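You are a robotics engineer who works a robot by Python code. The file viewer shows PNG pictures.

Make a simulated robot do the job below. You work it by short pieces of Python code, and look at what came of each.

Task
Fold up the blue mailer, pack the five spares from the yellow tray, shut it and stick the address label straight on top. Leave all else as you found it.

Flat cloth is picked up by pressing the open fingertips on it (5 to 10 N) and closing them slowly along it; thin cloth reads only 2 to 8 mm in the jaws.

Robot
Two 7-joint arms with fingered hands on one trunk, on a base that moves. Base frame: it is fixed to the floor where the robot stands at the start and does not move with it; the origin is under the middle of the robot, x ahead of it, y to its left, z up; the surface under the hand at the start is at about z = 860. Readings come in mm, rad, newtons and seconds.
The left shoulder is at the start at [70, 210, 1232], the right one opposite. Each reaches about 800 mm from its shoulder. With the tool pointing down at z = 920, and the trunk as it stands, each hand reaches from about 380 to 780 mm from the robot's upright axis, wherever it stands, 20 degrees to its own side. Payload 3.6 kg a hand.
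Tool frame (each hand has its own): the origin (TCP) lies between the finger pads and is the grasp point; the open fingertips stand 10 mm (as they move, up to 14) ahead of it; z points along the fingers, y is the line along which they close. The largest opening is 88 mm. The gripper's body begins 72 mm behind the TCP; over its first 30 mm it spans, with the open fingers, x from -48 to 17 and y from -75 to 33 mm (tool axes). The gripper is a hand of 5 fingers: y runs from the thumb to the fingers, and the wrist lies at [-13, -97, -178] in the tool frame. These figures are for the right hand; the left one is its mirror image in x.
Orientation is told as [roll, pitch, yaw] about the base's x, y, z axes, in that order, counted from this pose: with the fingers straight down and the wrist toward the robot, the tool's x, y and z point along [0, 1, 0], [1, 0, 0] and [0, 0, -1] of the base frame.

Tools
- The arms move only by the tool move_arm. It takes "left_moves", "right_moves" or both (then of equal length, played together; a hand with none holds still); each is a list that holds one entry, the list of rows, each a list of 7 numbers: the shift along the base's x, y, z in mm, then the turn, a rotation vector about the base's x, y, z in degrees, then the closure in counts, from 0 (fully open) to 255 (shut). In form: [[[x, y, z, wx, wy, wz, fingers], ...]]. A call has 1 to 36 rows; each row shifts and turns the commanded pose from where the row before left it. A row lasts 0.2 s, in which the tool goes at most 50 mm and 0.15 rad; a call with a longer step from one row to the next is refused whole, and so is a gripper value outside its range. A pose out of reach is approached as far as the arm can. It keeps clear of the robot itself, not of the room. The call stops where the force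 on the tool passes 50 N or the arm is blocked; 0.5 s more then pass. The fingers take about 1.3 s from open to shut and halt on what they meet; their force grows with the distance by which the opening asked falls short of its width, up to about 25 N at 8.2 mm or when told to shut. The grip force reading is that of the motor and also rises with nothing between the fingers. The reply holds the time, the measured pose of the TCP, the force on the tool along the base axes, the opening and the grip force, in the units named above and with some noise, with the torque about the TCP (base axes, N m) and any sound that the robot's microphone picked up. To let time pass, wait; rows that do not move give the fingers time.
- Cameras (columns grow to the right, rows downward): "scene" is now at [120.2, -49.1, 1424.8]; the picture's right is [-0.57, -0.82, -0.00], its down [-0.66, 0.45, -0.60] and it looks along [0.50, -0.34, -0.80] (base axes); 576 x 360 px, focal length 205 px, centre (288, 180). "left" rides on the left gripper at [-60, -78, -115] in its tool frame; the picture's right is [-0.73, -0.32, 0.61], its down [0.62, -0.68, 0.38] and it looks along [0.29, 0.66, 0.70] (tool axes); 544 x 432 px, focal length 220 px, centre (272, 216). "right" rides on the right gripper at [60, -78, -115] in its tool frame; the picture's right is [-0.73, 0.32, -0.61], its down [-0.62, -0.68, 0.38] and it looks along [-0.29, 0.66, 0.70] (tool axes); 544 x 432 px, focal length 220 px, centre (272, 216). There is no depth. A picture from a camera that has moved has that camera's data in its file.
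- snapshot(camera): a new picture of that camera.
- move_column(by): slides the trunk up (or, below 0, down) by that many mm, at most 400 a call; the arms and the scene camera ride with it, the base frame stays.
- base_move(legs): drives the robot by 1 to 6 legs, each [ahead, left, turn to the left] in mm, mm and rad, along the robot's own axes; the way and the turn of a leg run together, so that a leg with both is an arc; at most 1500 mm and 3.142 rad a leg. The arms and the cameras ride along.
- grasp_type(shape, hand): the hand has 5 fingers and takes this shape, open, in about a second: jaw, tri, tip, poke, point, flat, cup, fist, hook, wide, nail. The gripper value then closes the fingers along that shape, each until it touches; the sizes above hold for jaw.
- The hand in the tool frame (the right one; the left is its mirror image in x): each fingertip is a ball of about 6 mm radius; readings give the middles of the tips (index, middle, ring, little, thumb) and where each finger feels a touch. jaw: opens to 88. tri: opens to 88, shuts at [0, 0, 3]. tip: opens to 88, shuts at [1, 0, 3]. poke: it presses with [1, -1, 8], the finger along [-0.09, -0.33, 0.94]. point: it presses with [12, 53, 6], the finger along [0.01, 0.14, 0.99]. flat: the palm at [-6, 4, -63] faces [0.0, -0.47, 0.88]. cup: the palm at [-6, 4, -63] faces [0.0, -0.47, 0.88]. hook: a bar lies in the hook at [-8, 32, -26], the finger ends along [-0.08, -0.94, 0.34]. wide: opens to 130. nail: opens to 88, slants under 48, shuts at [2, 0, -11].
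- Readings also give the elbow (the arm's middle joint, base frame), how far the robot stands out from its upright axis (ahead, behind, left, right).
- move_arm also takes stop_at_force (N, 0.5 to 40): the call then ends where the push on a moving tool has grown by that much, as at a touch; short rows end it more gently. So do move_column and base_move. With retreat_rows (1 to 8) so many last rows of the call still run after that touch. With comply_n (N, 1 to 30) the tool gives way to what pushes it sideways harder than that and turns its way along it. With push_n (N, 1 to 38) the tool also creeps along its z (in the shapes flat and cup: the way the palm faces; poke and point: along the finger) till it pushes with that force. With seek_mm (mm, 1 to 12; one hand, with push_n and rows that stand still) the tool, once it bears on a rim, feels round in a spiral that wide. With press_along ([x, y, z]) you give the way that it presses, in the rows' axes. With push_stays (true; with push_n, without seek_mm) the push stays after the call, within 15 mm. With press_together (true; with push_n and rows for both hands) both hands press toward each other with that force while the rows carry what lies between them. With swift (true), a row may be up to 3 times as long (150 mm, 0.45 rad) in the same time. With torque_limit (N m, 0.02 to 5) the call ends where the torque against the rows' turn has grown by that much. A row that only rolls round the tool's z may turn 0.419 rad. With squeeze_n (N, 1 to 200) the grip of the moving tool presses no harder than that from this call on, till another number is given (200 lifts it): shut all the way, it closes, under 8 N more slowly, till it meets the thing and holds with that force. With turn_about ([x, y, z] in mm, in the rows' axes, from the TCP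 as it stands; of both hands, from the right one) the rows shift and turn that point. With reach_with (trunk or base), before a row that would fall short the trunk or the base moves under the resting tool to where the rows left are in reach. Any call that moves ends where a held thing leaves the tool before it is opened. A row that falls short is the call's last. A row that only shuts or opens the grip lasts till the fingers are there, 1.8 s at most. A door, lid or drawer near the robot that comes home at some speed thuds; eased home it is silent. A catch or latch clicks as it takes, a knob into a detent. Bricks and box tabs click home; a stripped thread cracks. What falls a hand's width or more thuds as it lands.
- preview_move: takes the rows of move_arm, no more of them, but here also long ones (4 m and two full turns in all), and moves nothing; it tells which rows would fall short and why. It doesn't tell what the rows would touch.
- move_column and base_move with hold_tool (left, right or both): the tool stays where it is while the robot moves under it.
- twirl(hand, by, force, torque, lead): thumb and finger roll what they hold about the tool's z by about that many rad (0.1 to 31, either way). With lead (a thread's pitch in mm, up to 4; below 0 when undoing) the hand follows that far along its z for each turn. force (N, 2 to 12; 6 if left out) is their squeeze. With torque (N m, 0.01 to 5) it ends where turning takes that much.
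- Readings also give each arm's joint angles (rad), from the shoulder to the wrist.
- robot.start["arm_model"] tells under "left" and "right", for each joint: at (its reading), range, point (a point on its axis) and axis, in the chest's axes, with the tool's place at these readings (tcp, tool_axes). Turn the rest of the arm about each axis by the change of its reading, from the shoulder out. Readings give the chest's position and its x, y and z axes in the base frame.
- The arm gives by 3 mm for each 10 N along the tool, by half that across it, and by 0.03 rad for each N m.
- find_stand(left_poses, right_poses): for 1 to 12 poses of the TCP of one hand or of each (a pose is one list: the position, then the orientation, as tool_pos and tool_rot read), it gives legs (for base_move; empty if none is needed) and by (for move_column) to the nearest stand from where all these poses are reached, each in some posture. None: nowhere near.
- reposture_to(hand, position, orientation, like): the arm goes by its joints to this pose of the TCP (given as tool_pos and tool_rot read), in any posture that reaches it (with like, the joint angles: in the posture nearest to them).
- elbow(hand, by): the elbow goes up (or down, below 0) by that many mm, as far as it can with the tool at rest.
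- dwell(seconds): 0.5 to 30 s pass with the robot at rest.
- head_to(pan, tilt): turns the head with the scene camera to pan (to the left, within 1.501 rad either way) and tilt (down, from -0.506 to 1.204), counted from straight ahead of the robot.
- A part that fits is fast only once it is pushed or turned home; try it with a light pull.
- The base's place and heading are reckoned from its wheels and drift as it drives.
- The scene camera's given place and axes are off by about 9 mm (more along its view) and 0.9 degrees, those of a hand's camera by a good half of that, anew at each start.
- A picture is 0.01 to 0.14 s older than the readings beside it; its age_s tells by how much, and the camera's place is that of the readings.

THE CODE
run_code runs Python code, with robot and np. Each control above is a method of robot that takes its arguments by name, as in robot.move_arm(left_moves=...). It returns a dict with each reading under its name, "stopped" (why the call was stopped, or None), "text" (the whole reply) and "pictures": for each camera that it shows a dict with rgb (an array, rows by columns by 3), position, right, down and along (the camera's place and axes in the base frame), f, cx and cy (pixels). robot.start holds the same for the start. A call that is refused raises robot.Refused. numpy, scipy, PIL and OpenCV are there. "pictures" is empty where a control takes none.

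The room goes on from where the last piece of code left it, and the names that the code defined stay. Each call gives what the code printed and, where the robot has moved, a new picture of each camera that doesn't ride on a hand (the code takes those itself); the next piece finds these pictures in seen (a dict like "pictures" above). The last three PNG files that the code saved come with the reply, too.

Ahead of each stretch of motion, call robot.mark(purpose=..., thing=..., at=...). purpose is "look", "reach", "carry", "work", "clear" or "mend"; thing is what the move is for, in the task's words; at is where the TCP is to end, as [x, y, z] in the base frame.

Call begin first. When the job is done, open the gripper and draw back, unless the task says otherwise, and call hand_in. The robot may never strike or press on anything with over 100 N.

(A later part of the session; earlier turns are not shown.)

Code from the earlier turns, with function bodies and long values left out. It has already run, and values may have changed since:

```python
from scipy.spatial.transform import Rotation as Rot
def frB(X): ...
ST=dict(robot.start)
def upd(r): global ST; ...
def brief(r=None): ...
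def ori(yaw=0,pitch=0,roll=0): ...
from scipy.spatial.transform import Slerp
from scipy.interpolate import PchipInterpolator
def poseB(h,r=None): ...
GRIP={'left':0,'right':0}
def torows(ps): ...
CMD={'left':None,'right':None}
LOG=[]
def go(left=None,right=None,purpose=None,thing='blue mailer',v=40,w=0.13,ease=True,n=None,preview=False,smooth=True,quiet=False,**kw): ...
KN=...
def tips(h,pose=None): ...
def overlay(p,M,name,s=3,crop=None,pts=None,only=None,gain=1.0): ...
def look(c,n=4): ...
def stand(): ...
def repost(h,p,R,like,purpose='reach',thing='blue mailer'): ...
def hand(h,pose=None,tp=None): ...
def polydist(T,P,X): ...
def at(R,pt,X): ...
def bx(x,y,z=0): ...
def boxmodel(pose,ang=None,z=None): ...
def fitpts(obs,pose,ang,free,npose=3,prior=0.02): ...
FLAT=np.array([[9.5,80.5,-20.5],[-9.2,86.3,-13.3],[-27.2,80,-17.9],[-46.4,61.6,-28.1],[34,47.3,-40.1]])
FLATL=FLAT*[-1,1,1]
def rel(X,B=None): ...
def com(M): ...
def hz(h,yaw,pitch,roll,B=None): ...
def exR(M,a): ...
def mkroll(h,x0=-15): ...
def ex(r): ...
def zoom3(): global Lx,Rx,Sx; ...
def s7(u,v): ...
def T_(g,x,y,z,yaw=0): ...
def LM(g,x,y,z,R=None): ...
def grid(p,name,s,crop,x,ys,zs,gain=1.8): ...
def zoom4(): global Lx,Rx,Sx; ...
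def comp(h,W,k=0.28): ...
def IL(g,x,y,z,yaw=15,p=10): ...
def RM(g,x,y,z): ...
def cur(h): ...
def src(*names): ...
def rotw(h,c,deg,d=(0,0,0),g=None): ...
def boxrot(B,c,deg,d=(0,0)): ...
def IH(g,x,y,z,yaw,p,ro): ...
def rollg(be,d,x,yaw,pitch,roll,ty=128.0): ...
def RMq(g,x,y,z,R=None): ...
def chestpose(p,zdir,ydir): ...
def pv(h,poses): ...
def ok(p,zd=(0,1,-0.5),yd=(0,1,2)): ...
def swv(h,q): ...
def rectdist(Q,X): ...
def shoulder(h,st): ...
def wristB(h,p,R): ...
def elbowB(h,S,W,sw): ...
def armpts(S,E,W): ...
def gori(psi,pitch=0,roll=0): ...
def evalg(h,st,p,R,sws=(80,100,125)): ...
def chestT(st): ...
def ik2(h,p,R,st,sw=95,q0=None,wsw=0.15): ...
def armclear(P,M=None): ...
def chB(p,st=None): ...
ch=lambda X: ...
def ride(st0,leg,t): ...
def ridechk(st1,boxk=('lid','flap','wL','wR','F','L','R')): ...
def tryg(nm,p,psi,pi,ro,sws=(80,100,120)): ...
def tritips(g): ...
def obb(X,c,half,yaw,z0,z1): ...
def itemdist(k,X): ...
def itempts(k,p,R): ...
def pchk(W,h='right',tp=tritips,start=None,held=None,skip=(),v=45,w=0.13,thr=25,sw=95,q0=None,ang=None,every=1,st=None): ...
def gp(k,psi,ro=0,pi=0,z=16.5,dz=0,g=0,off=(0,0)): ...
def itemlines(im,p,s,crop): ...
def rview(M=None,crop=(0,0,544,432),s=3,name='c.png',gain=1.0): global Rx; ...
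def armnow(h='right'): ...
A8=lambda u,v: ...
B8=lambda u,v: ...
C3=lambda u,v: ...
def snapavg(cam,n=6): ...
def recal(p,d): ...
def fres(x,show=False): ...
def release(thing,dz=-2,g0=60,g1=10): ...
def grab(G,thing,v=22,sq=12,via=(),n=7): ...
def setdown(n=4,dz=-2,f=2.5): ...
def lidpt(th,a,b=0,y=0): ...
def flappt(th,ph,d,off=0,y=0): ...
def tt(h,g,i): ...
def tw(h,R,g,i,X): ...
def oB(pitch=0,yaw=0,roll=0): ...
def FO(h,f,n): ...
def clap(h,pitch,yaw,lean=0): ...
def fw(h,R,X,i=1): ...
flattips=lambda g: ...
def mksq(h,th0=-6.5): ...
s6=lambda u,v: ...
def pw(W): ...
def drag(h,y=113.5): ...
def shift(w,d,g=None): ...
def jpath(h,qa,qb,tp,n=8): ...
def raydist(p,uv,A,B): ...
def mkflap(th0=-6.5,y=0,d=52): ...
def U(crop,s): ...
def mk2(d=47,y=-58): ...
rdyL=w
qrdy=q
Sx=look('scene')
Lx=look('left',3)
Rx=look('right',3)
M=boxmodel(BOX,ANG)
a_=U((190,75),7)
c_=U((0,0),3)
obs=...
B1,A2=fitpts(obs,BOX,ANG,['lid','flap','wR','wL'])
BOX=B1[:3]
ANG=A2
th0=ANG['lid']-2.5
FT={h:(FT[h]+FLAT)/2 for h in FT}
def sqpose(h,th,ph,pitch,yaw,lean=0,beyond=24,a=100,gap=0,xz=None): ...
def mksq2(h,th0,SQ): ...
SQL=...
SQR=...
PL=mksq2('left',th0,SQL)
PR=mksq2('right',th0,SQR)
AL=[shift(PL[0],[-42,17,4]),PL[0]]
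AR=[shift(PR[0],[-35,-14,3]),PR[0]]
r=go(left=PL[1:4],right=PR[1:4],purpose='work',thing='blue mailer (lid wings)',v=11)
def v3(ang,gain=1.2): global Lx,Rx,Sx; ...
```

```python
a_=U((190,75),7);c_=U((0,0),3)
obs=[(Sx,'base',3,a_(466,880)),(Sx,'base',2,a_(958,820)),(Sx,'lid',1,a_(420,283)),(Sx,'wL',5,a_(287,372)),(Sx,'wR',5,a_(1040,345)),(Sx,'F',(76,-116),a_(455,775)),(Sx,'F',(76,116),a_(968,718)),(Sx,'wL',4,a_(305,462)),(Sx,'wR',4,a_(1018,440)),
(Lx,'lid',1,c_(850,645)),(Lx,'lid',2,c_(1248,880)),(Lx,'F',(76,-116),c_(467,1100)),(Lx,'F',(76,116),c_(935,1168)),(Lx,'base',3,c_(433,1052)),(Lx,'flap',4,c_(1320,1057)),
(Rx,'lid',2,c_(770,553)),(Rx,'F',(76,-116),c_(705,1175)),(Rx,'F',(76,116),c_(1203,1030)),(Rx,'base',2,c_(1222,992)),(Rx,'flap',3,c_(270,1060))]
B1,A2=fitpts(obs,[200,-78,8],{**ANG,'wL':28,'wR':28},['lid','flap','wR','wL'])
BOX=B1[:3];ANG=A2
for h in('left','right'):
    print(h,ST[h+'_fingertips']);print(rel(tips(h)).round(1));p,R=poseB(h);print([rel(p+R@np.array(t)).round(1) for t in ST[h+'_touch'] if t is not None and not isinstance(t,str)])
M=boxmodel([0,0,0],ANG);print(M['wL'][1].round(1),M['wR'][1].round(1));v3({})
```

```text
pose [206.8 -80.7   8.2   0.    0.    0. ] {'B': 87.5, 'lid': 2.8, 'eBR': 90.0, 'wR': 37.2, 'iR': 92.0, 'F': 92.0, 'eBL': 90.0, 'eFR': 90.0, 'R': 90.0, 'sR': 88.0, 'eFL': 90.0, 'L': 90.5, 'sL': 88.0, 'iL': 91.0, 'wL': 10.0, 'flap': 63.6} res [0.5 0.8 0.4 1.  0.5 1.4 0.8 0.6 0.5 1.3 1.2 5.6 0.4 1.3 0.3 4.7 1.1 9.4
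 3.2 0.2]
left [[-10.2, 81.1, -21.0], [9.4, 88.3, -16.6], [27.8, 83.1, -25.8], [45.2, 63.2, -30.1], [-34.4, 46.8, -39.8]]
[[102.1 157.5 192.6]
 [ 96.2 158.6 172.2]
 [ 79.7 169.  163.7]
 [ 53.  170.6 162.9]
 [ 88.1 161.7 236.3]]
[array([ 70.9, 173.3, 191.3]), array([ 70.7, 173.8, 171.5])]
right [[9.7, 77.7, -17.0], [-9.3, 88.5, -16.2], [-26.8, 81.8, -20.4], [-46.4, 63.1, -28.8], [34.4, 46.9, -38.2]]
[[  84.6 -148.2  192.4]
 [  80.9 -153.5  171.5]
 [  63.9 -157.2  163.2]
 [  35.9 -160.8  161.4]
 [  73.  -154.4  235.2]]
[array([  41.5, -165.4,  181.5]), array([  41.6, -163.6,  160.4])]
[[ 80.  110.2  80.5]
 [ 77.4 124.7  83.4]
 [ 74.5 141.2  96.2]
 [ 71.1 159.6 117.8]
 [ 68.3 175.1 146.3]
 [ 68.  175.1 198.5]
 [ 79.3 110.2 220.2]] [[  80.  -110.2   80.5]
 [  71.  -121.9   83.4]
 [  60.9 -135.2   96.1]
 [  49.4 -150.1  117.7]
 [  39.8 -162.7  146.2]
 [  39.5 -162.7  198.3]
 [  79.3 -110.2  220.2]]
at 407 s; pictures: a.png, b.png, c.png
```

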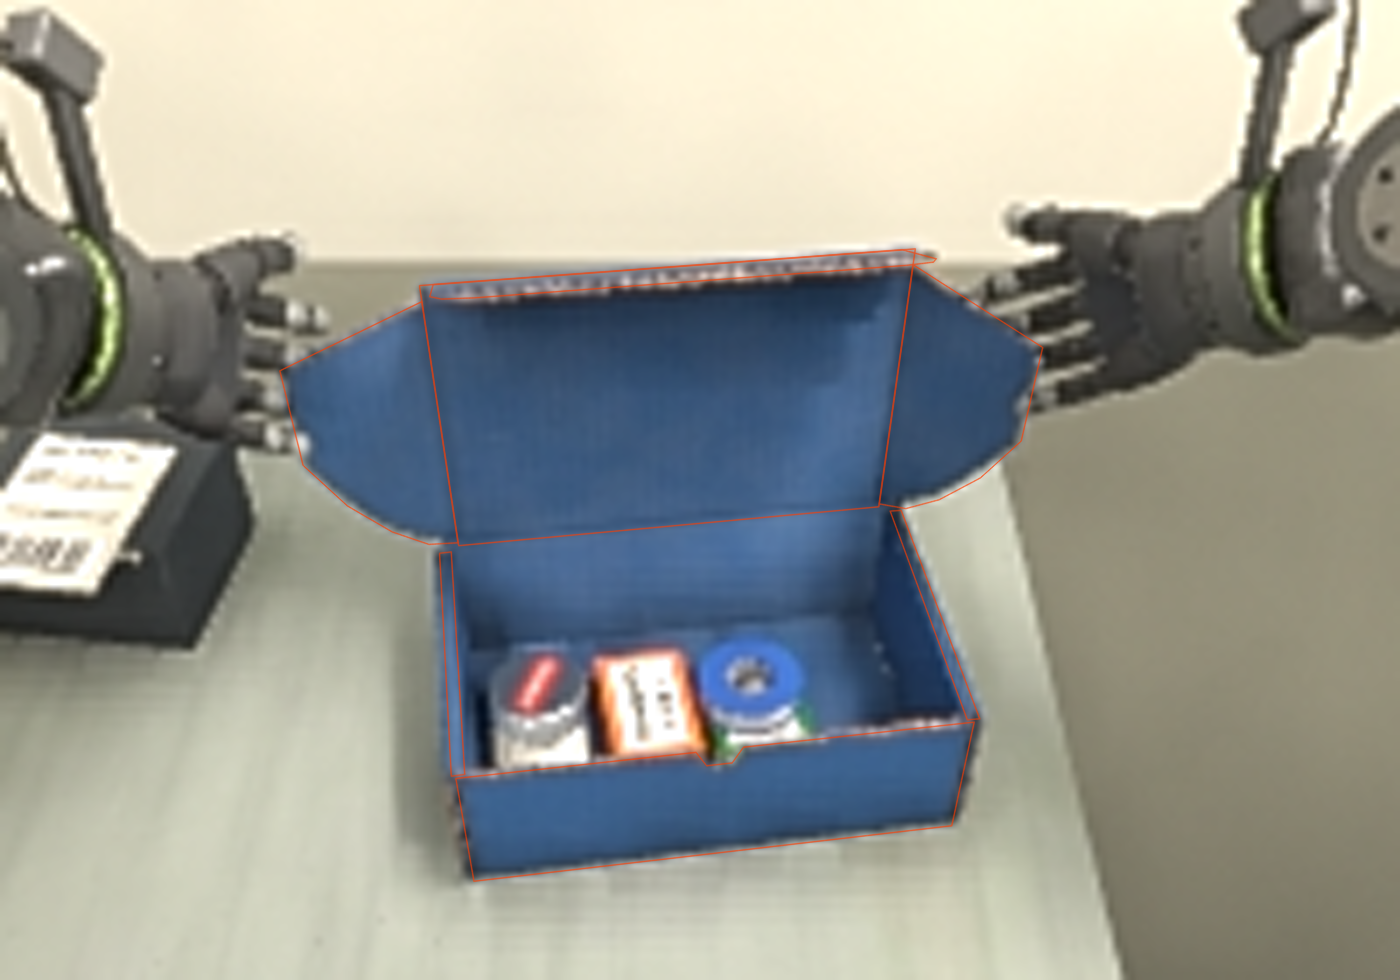

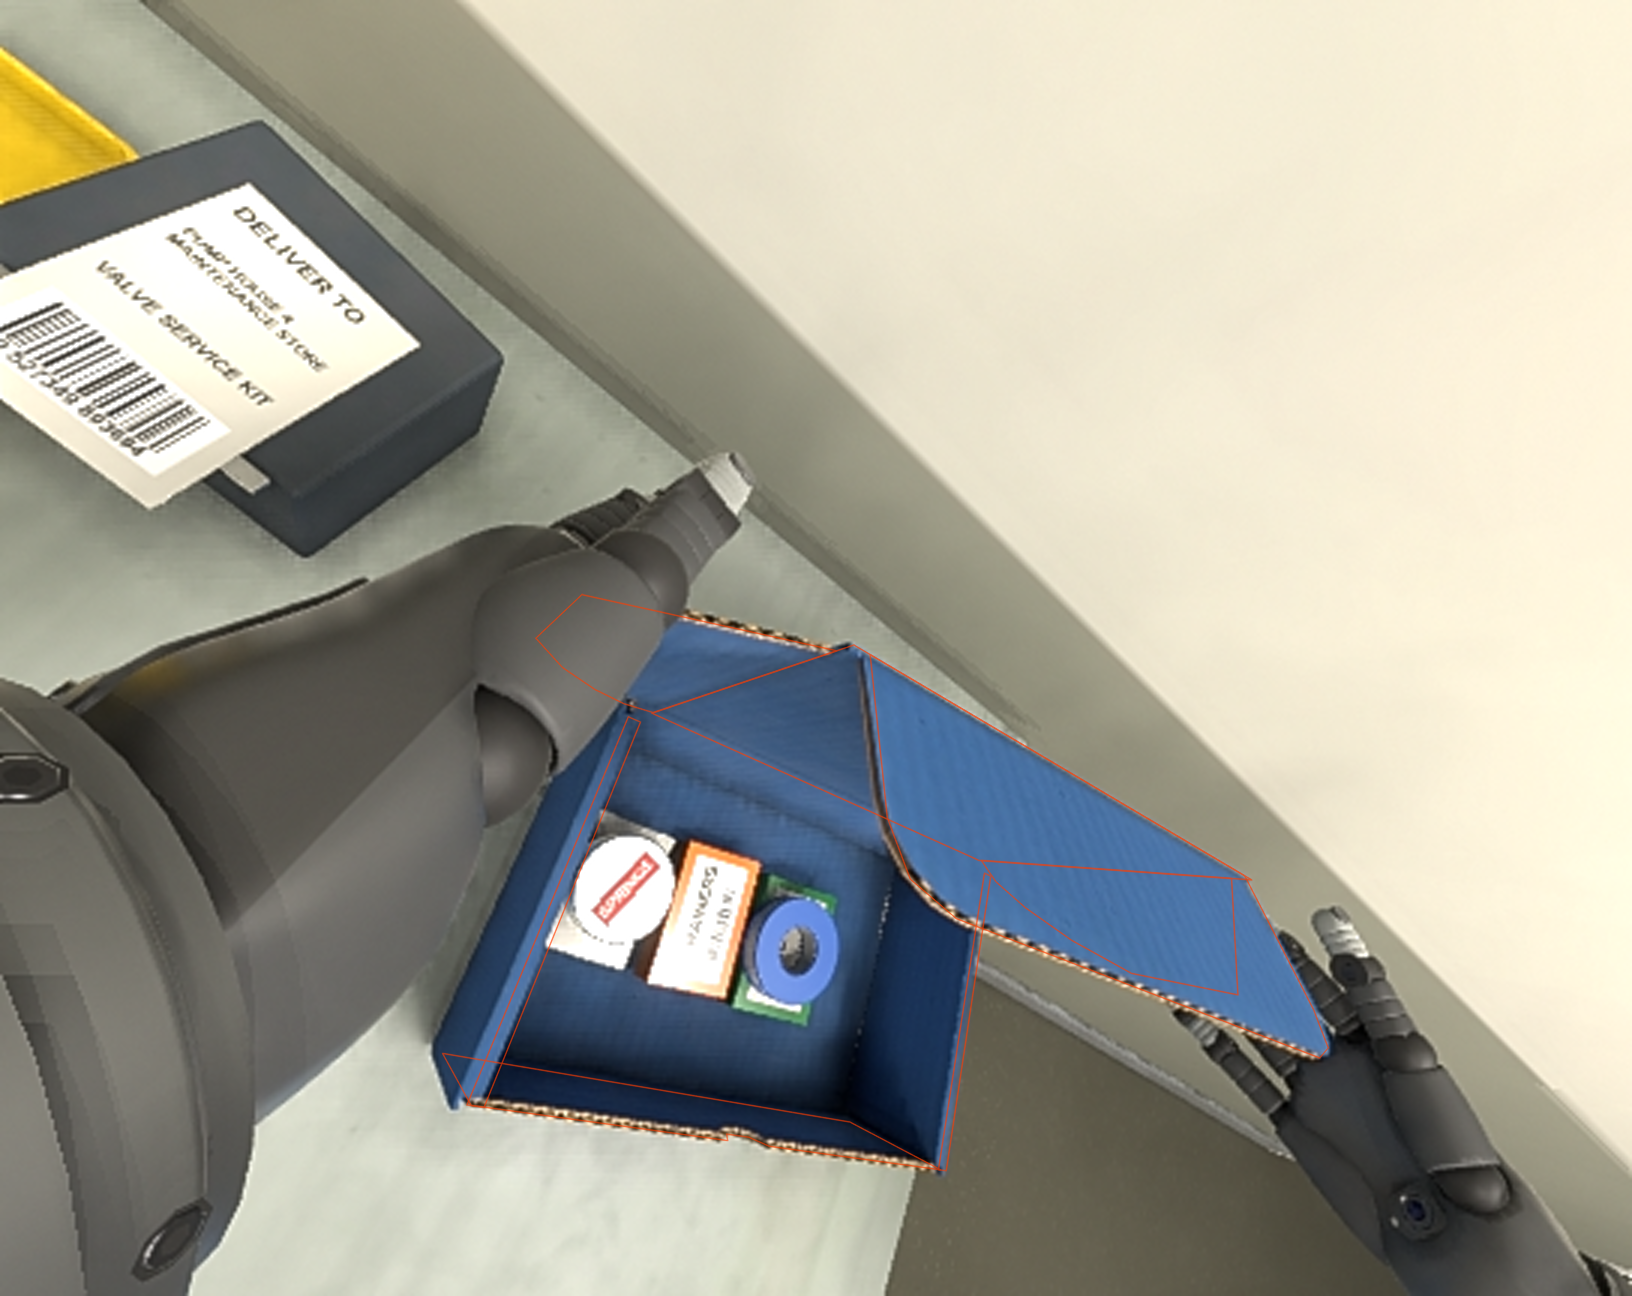

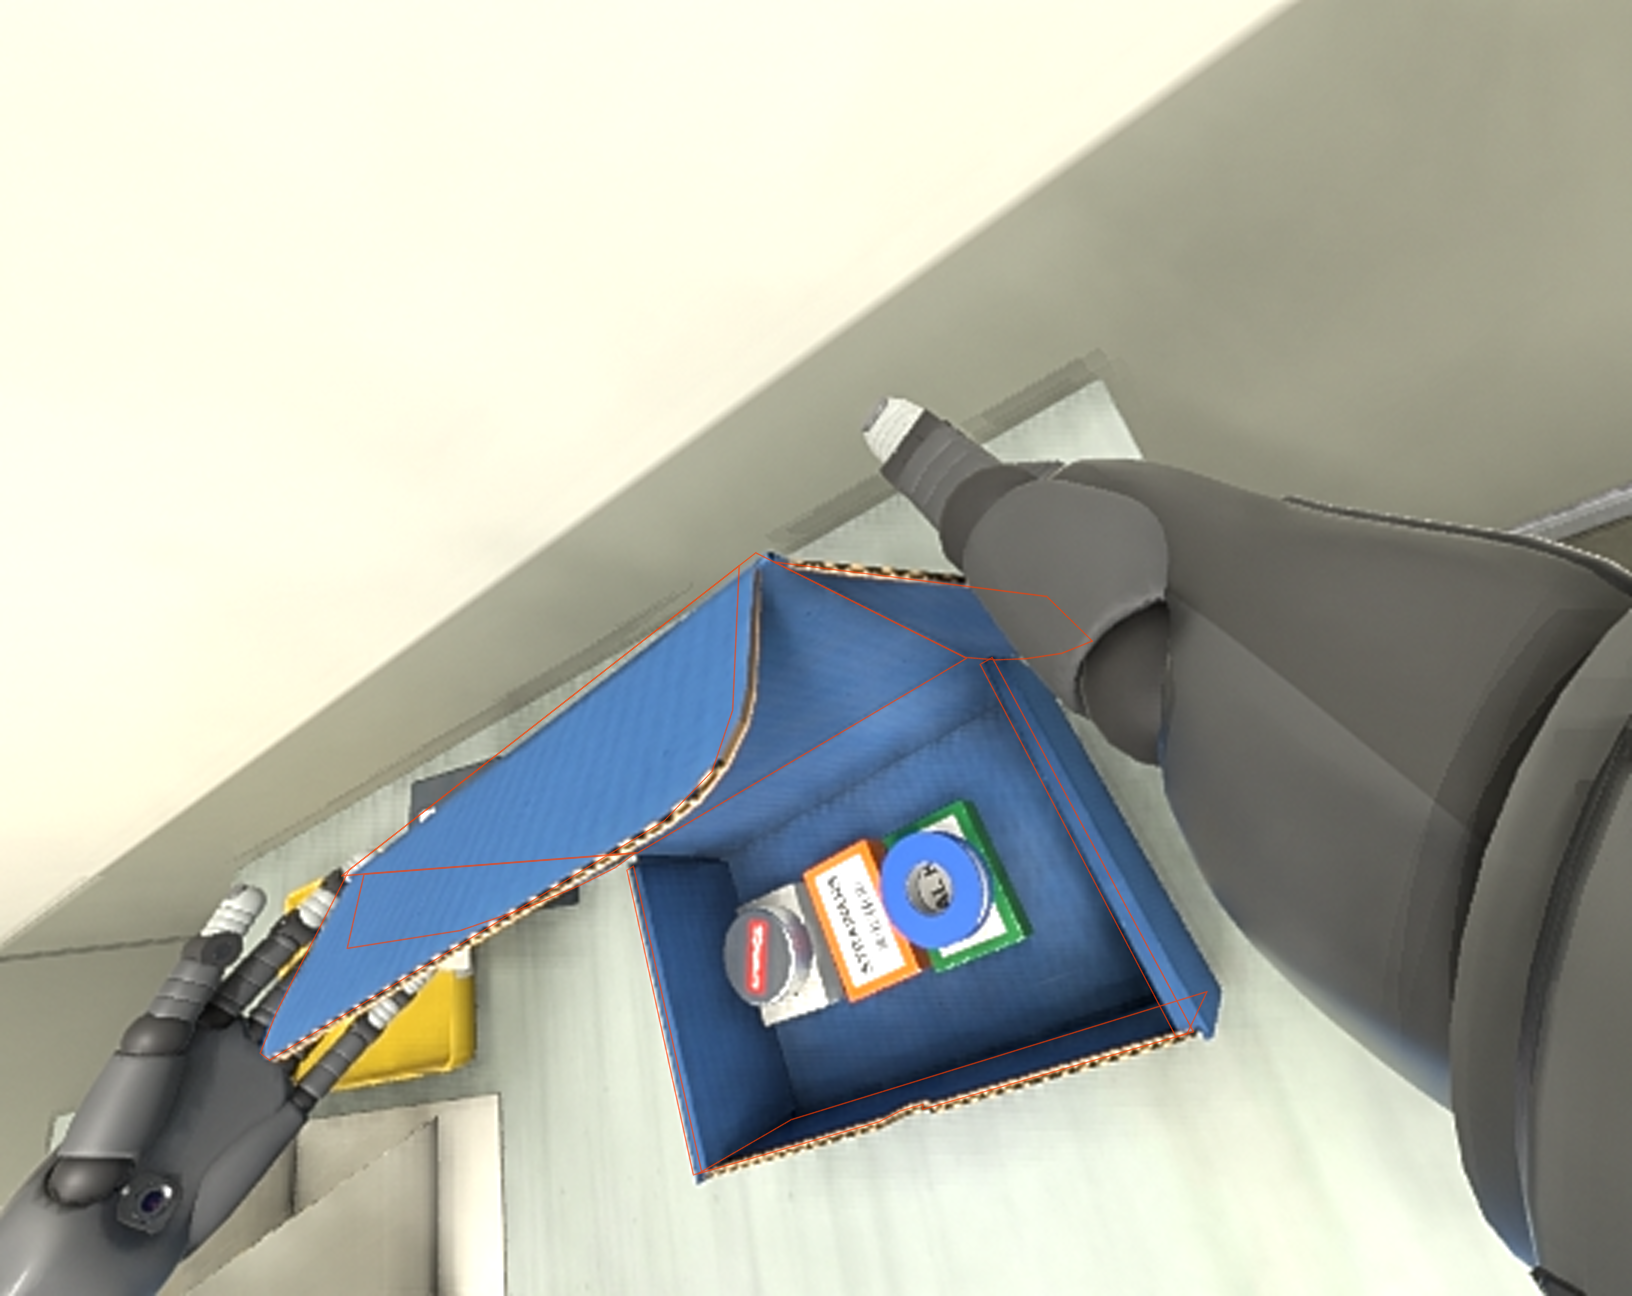

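```python
CT={'left':np.array([20,67.5,-36.5]),'right':np.array([-28,57.5,-38.1])}
def edgept(h,th,ph,a):
    s=1 if h=='left' else -1;X=lidpt(th,a,66*np.sin(np.radians(ph)),0);X[1]=s*(110.2+66*np.cos(np.radians(ph)));return X
E0={}
for h,ph in(('left',ANG['wL']),('right',ANG['wR'])):
    p,R=poseB(h);X=rel(p+R@CT[h]);E0[h]=(X[2]-74.7,X-edgept(h,0.3,ph,X[2]-74.7));print(h,X.round(1),E0[h])
BOX0=list(BOX)
def epose(h,box,th,ph,pitch,yaw,lean=0,dy=0):
    global BOX
    sv=BOX;BOX=box
    try:
        X=edgept(h,th,ph,E0[h][0])+E0[h][1]*[1,0,1];X[1]+=(1 if h=='left' else -1)*dy
        return (*at(clap(h,pitch,yaw,lean),CT[h],bx(*X)),0)
    finally: BOX=sv
for by in(4,0,-5):
    for yw in(-8,-14):
        w=epose('right',[200,-74,by],3,95,40,yw)
        for sw in(70,85):
            q,e,mg,P=ik2('right',w[0],w[1],stand(),sw=sw);print(by,yw,sw,q.round(2),round(e),np.round(mg,2),round(swv('right',q)[0]))
print(swv('right',np.array(ST['right_joint angles'])),swv('left',np.array(ST['left_joint angles'])))
for by in(4,0,-5,-10):
    for pt in(-60,-45):
        R=ori(by+27.4,pt);p=np.array([200,-74,105])+Rot.from_euler('z',by,degrees=True).apply([-45,-20,0])
        for qi in([1.3,1,-1.5,1.9,1.8,-0.7,0],[1.3,1,-1.5,1.9,-1.3,0.7,2]):
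            q,e,mg,P=ik2('left',p,R,stand(),sw=80,q0=np.array(qi));print('label',by,pt,q.round(2),round(e),np.round(mg,2),round(swv('left',q)[0]))
```

```text
left [ 71.1 173.5 181.8] (np.float64(107.05951607302292), array([ 3.12345831, -1.68693385,  0.03242316]))
right [  41.5 -165.4  181.5] (np.float64(106.76296890127064), array([ 2.0094963 , -2.63144267,  0.18173273]))
4 -8 70 [ 1.16  0.63 -1.16  1.7   0.77 -0.94  2.52] 0 [0.48 6.  ] 70
4 -8 85 [ 1.39  0.67 -1.48  1.7   0.81 -0.79  2.71] 0 [0.3 7. ] 85
4 -14 70 [ 1.17  0.59 -1.18  1.7   0.66 -1.01  2.67] 0 [0.34 7.  ] 70
4 -14 85 [ 1.24  0.61 -1.28  1.7   0.68 -0.97  2.73] 0 [0.27 7.  ] 75
0 -8 70 [ 1.15  0.62 -1.17  1.74  0.68 -1.    2.63] 0 [0.37 7.  ] 70
0 -8 85 [ 1.26  0.65 -1.32  1.74  0.71 -0.93  2.73] 0 [0.28 7.  ] 77
0 -14 70 [ 1.12  0.57 -1.12  1.73  0.57 -1.1   2.72] 0 [0.28 7.  ] 67
0 -14 85 [ 1.13  0.57 -1.14  1.73  0.57 -1.1   2.73] 0 [0.27 7.  ] 67
-5 -8 70 [ 1.11  0.59 -1.12  1.78  0.58 -1.11  2.72] 0 [0.28 7.  ] 67
-5 -8 85 [ 1.12  0.59 -1.13  1.78  0.58 -1.1   2.73] 0 [0.27 7.  ] 68
-5 -14 70 [ 1.05  0.52 -1.05  1.76  0.47 -1.22  2.77] 0 [0.19 6.  ] 62
-5 -14 85 [ 1.06  0.52 -1.06  1.76  0.47 -1.22  2.77] 0 [0.2 6. ] 62
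(np.float64(76.81188100280745), array([ 578.46878615, -255.94977117,  -39.31188449]), np.float64(514.6376979655197), array([[ 0.60403977,  0.79487737,  0.05750801],
       [ 0.21214324, -0.22993038,  0.94981027],
       [ 0.76820268, -0.56152521, -0.30751535]])) (np.float64(87.35888346902007), array([526.52305377, 243.6405663 , -40.50401892]), np.float64(461.74976759557575), array([[-0.62983813,  0.73245099,  0.25852122],
       [ 0.07522608,  0.3887896 , -0.91825776],
       [-0.77307884, -0.55889773, -0.29997098]]))
label 4 -60 [ 0.41 -0.34 -0.74  1.1  -1.64 -1.35  1.54] 1 [0.06 2.  ] 3
label 4 -60 [ 0.41 -0.34 -0.74  1.1  -1.64 -1.35  1.54] 1 [0.06 2.  ] 3
label 4 -45 [ 0.42 -0.36 -0.69  1.25 -1.36 -1.36  1.31] 1 [0.05 2.  ] 1
label 4 -45 [ 0.42 -0.36 -0.69  1.25 -1.36 -1.36  1.31] 1 [0.05 2.  ] 1
label 0 -60 [ 0.38 -0.28 -0.77  1.2  -1.59 -1.29  1.5 ] 1 [0.12 6.  ] 5
label 0 -60 [ 0.38 -0.28 -0.77  1.2  -1.59 -1.29  1.5 ] 1 [0.12 6.  ] 5
label 0 -45 [ 0.4  -0.3  -0.72  1.34 -1.3  -1.32  1.26] 1 [0.1 6. ] 3
label 0 -45 [ 0.4  -0.3  -0.72  1.34 -1.3  -1.32  1.26] 1 [0.1 6. ] 3
label -5 -60 [ 0.36 -0.19 -0.81  1.31 -1.52 -1.23  1.47] 0 [0.19 6.  ] 9
label -5 -60 [ 0.36 -0.19 -0.81  1.31 -1.52 -1.23  1.47] 0 [0.19 6.  ] 9
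label -5 -45 [ 0.37 -0.23 -0.75  1.44 -1.22 -1.26  1.21] 0 [0.16 6.  ] 6
label -5 -45 [ 0.37 -0.23 -0.75  1.44 -1.22 -1.26  1.21] 0 [0.16 6.  ] 6
label -10 -60 [ 0.36 -0.1  -0.86  1.41 -1.43 -1.17  1.46] 0 [0.24 6.  ] 14
label -10 -60 [ 0.36 -0.1  -0.86  1.41 -1.43 -1.17  1.46] 0 [0.24 6.  ] 14
label -10 -45 [ 0.36 -0.15 -0.77  1.53 -1.13 -1.2   1.16] 0 [0.21 6.  ] 9
label -10 -45 [ 0.36 -0.15 -0.77  1.53 -1.13 -1.2   1.16] 0 [0.21 6.  ] 9
at 407 s; pictures: none, as the robot has not moved
```

```python
fT=np.array([0,.882,.471]);nT=np.array([0,-.471,.882])
def loaded(n=-59):
    T=np.array([[9.7,80,-20],[-9.3,88.5,-16.2],[-27,82,-22],[-46.4,63.1,-28.8],[34.4,46.9,-39]]);T=T.copy()
    for i in range(4):T[i]+=nT*(n-T[i]@nT)
    return T
FLD=loaded()
def epose2(h,box,th,ph,pitch,yaw,lean=0,pr=True):
    global BOX
    k='wL' if h=='left' else 'wR';M=boxmodel(box,{**ANG,'lid':th+2.5,k:ph});T,P=M[k]
    for dy in np.arange(-0.5 if h=='left' else 1.5,30,0.25):
        w=epose(h,box,th,ph,pitch,yaw,lean,dy);X=(FLD[:3]*([-1,1,1] if h=='left' else 1))@w[1].T+w[0]
        loc=(X-T[:3,3])@T[:3,:3];d=-loc[:,2]-6-1.5
        d[(loc[:,0]>66)|(loc[:,0]<-5)]=9
        if d.min()>=0:break
    H=hand(h,w,FLD);df=(polydist(*M['flap'],H[0])[0]-H[1]);j=df.argmin()
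    if pr:print(h,th,ph,'dy',dy,'tips b',loc[:,0].round(),'gap',d.round(1),'flap',H[2][j],df[j].round(1),rel(w[0],box).round(1))
    return w
Bm=[206,-79,6.5];Bf=[205,-77,5.0]
for h in('left','right'):
    w=epose2(h,BOX,0.3,ANG['wL' if h=='left' else 'wR'],40,15.5 if h=='left' else 10.5);print('  now',(w[0]-poseB(h)[0]).round(1),np.round(Rot.from_matrix(w[1]@poseB(h)[1].T).as_rotvec(degrees=True),1))
S1R=[epose2('right',b,1,ph,40,yw,ln) for b,ph,yw,ln in((BOX,54,3,1),([206.4,-80,7.3],74,-6,3),(Bm,93,-12,5))]
S1L=[epose2('left',b,1,ph,40,15.5) for b,ph in((BOX,12),([206.4,-80,7.3],14),(Bm,18))]
S2L=[epose2('left',b,th,ph,40,yw,ln) for b,th,ph,yw,ln in((Bm,1.5,32,13,0),(Bf,2,52,8,1),(Bf,2.5,74,2,3),(Bf,3,96,-2,5))]
S2R=[epose2('right',b,th,ph,40,-12,5) for b,th,ph in((Bm,1.5,93),(Bf,2,93),(Bf,2.5,94),(Bf,3,95))]
go(left=S1L+S2L,right=S1R+S2R,preview=True,v=12)
```

```text
left 0.3 9.958648103267851 dy -0.5 tips b [46. 48. 56.] gap [23.6 18.9  2.7] flap thumb 52.0 [ 35.1 118.3 224.3]
  now [-0.2  1.3  0.2] [-0.1  0.3 -0.2]
right 0.3 37.22971430965449 dy 1.5 tips b [31. 35. 48.] gap [24.7 21.2  9.1] flap thumb 42.8 [  23.4 -105.9  224. ]
  now [-0.3  0.8  0.3] [0.3 0.  0.2]
right 1 54 dy 1.5 tips b [26. 30. 45.] gap [18.8 15.5  5.6] flap thumb 33.8 [ 16.5 -91.  224.3]
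right 1 74 dy 1.5 tips b [21. 26. 43.] gap [10.7  7.7  0.6] flap thumb 20.4 [ 15.7 -71.1 226.2]
right 1 93 dy 7.25 tips b [18. 23. 41.] gap [6.1 3.5 0.1] flap thumb 8.9 [ 19.1 -57.  228.1]
left 1 12 dy -0.5 tips b [45. 47. 56.] gap [23.  18.1  2.2] flap thumb 51.3 [ 31.5 117.8 224.1]
left 1 14 dy -0.5 tips b [44. 47. 55.] gap [22.2 17.5  1.8] flap thumb 50.5 [ 29.3 117.3 224.1]
left 1 18 dy -0.5 tips b [42. 45. 55.] gap [20.6 16.   1. ] flap thumb 48.9 [ 24.9 116.  224. ]
left 1.5 32 dy 2.75 tips b [39. 43. 56.] gap [17.  12.9  0.1] flap thumb 45.4 [ 11.8 111.  223.4]
left 2 52 dy 6.75 tips b [36. 41. 56.] gap [12.5  9.2  0. ] flap thumb 36.7 [ -0.8  97.7 223.6]
left 2.5 74 dy 10.5 tips b [32. 37. 55.] gap [7.4 4.9 0.1] flap thumb 22.9 [ -6.7  77.9 224.8]
left 3 96 dy 15.75 tips b [28. 34. 52.] gap [1.4 0.1 0.7] flap thumb 8.0 [ -5.5  58.4 226.2]
right 1.5 93 dy 7.25 tips b [18. 23. 41.] gap [6.1 3.6 0.1] flap thumb 8.8 [ 18.1 -57.  227.5]
right 2 93 dy 7.25 tips b [18. 23. 41.] gap [6.1 3.6 0.1] flap thumb 8.7 [ 17.2 -57.  226.9]
right 2.5 94 dy 7.75 tips b [17. 23. 41.] gap [5.7 3.3 0.2] flap thumb 8.0 [ 16.4 -56.4 226.3]
right 3 95 dy 8.25 tips b [17. 23. 41.] gap [5.4 3.1 0.2] flap thumb 7.2 [ 15.6 -55.7 225.7]
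9 rows; every row is in reach
left fingertips at the last pose, as now bent (base frame): [[603.0, -387.0, 1054.0], [598.0, -389.0, 1033.0], [579.0, -382.0, 1024.0], [551.0, -386.0, 1024.0], [589.0, -381.0, 1097.0]]
right fingertips at the last pose, as now bent (base frame): [[584.0, -612.0, 1054.0], [580.0, -613.0, 1034.0], [563.0, -607.0, 1025.0], [537.0, -596.0, 1024.0], [569.0, -616.0, 1097.0]]
at 407 s; pictures: scene
```

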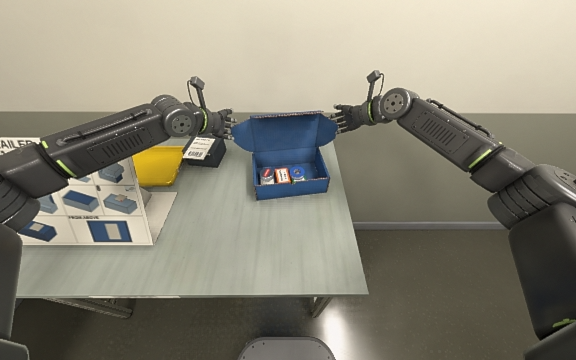

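```python
from scipy.optimize import brentq
UNL={'left':np.array([[-10.2,81.1,-21.0],[8.7,89.1,-15.8],[27.1,79.1,-16.3]]),'right':np.array([[9.7,77,-16],[-9.1,87.1,-14.3],[-26.6,77.3,-15.6]])}
def wingF(h,ph,yaw,lean,dy,kt=0.25):
    k='wL' if h=='left' else 'wR';T,P=boxmodel(Bf,{**ANG,'lid':5.5,k:ph})[k]
    w=epose(h,Bf,3,ph,40,yaw,lean,dy);X=np.r_[UNL[h],[CT[h]+nT*2.5]]@w[1].T+w[0];loc=(X-T[:3,3])@T[:3,:3]
    pen=np.maximum(0,loc[:,2]+[7.5,7.5,7.5,0]);f=pen*[kt,kt,kt,0.7];b=np.minimum(loc[:,0],66)
    return f.sum(),f@b
for kt in(0.25,0.6):
  for h,yws in(('right',(-12,-4)),('left',(-2,8,15))):
    for yw in yws:
        o=[]
        for ph in(70,80,88,95,102,110):
            Mc=4.8*(0.3*ph+16.5);dy=brentq(lambda d:wingF(h,ph,yw,3,d,kt)[1]-Mc,-25,45);o.append(f'{ph}:F{wingF(h,ph,yw,3,dy,kt)[0]:.1f} dy{dy:.0f}')
        print(kt,h,yw,o)
```

```text
0.25 right -12 ['70:F3.5 dy-1', '80:F4.0 dy-0', '88:F5.7 dy1', '95:F7.4 dy3', '102:F8.2 dy7', '110:F9.2 dy11']
0.25 right -4 ['70:F3.7 dy-1', '80:F5.4 dy1', '88:F6.9 dy4', '95:F7.6 dy8', '102:F8.3 dy11', '110:F9.4 dy16']
0.25 left -2 ['70:F3.7 dy2', '80:F4.1 dy6', '88:F4.7 dy9', '95:F5.2 dy12', '102:F5.8 dy14', '110:F6.6 dy17']
0.25 left 8 ['70:F3.6 dy6', '80:F4.2 dy10', '88:F4.8 dy13', '95:F5.3 dy16', '102:F5.9 dy18', '110:F6.6 dy21']
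0.25 left 15 ['70:F3.6 dy10', '80:F4.3 dy13', '88:F4.8 dy16', '95:F5.4 dy18', '102:F5.9 dy20', '110:F6.6 dy23']
0.6 right -12 ['70:F3.9 dy-0', '80:F4.8 dy2', '88:F5.4 dy5', '95:F6.6 dy9', '102:F8.2 dy13', '110:F10.4 dy18']
0.6 right -4 ['70:F4.4 dy1', '80:F4.8 dy5', '88:F6.0 dy10', '95:F7.4 dy14', '102:F8.9 dy18', '110:F11.0 dy22']
0.6 left -2 ['70:F3.4 dy10', '80:F3.7 dy12', '88:F4.0 dy14', '95:F4.6 dy16', '102:F5.7 dy19', '110:F7.2 dy23']
0.6 left 8 ['70:F3.3 dy13', '80:F3.6 dy15', '88:F4.3 dy17', '95:F5.3 dy20', '102:F6.4 dy22', '110:F7.7 dy26']
0.6 left 15 ['70:F3.1 dy15', '80:F3.7 dy17', '88:F4.7 dy20', '95:F5.7 dy22', '102:F6.7 dy25', '110:F7.6 dy28']
at 407 s; pictures: none, as the robot has not moved
```

```python
def go2(W,ts,purpose,thing='blue mailer',preview=False,quiet=False,**kw):
    "W: {hand:[waypoints]}, ts: row number at which each waypoint is passed (same for both hands)"
    D={};N=int(ts[-1]);t=np.r_[0,ts];e=np.ones(N);e[0]=e[-1]=0.45
    if N>5:e[1]=e[-2]=0.85
    tt_=np.clip(np.r_[0,np.cumsum(e)]/e.sum()*N,0,N)
    for h,w in W.items():
        w=[cur(h)]+list(w);P=PchipInterpolator(t,np.array([x[0] for x in w]))(tt_);R=Slerp(t,Rot.from_matrix([x[1] for x in w]))(tt_);G=np.interp(tt_,t,[x[2] for x in w])
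        D[h]=[(P[i],R[i].as_matrix(),G[i]) for i in range(N+1)]
    rows={h+'_moves':[torows(D[h])] for h in D}
    if preview: print(robot.preview_move(**rows)['text'].split('\n')[0]);return D
    robot.mark(purpose=purpose,thing=thing,at=[float(x) for x in frB(D[list(D)[-1]][-1][0])])
    r=upd(robot.move_arm(**rows,**kw));LOG.append(r)
    for h in D: GRIP[h]=int(round(D[h][-1][2]));CMD[h]=None
    if not quiet:
        brief(r)
        for h in D: print(' err',h,(poseB(h)[0]-D[h][-1][0]).round(1),np.round(Rot.from_matrix(poseB(h)[1]@D[h][-1][1].T).as_rotvec(degrees=True),1))
        print([l for l in r['text'].split('\n') if not any(l.startswith(k) for k in KN) and 'allow' not in l])
    return r
Bq=[206.4,-80,7.3]
WR_=[epose('right',b,th,ph,40,yw,ln,dy) for b,th,ph,yw,ln,dy in((BOX,.5,54,3,1,1),(Bq,1,73,-6,2,0),(Bm,1,84,-12,3,1.5),(Bm,1.5,86,-12,3,2),(Bf,2,84,-12,3,1.5),(Bf,2.5,84,-12,3,1.5))]
WL_=[epose('left',b,th,ph,40,yw,ln,dy) for b,th,ph,yw,ln,dy in((BOX,.5,11,15.5,0,-1.5),(Bq,1,13,15.5,0,-1.5),(Bm,1,19,15.5,0,-1.5),(Bm,1.5,33,14,0,0),(Bf,2,53,11,1,4),(Bf,2.5,74,9,2,10))]
ts=[2.5,5,7,9,11.5,14]
go2({'left':WL_,'right':WR_},ts,None,preview=True)
r=go2({'left':WL_,'right':WR_},ts,'work','blue mailer (lid wings)')
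BOX=list(Bf);v3({'lid':5,'wL':74,'wR':84})
```

```text
every row is in reach
t 410.1 stopped None
left B [185.1   2.3 229. ] rot [-1.222  0.627  0.312] F [-1.4  2.9  1.8] gap 0.2 gf 0.0 q [ 1.38  0.84 -1.46  1.81  1.   -0.69  2.49]
right B [ 225.9 -134.   229.6] rot [ 1.251  0.626 -0.917] F [ 0.2 -3.5  0.6] gap 0.2 gf 0.1 q [ 1.31  0.69 -1.36  1.69  0.78 -0.81  2.7 ]
 err left [1.  1.  1.5] [0.2 0.4 0.2]
 err right [-1.1  1.3  1.5] [-0.1 -0.4 -0.2]
['left_touch: [-, -, [27.9, 58.1, -37.1], [43.7, 68.7, -30.1], -]', 'right_touch: [[10.0, 79.6, -16.9], [-7.9, 87.7, -12.4], [-26.4, 80.1, -14.6], -, -]']
at 411 s; pictures: scene, a.png, b.png, c.png
```

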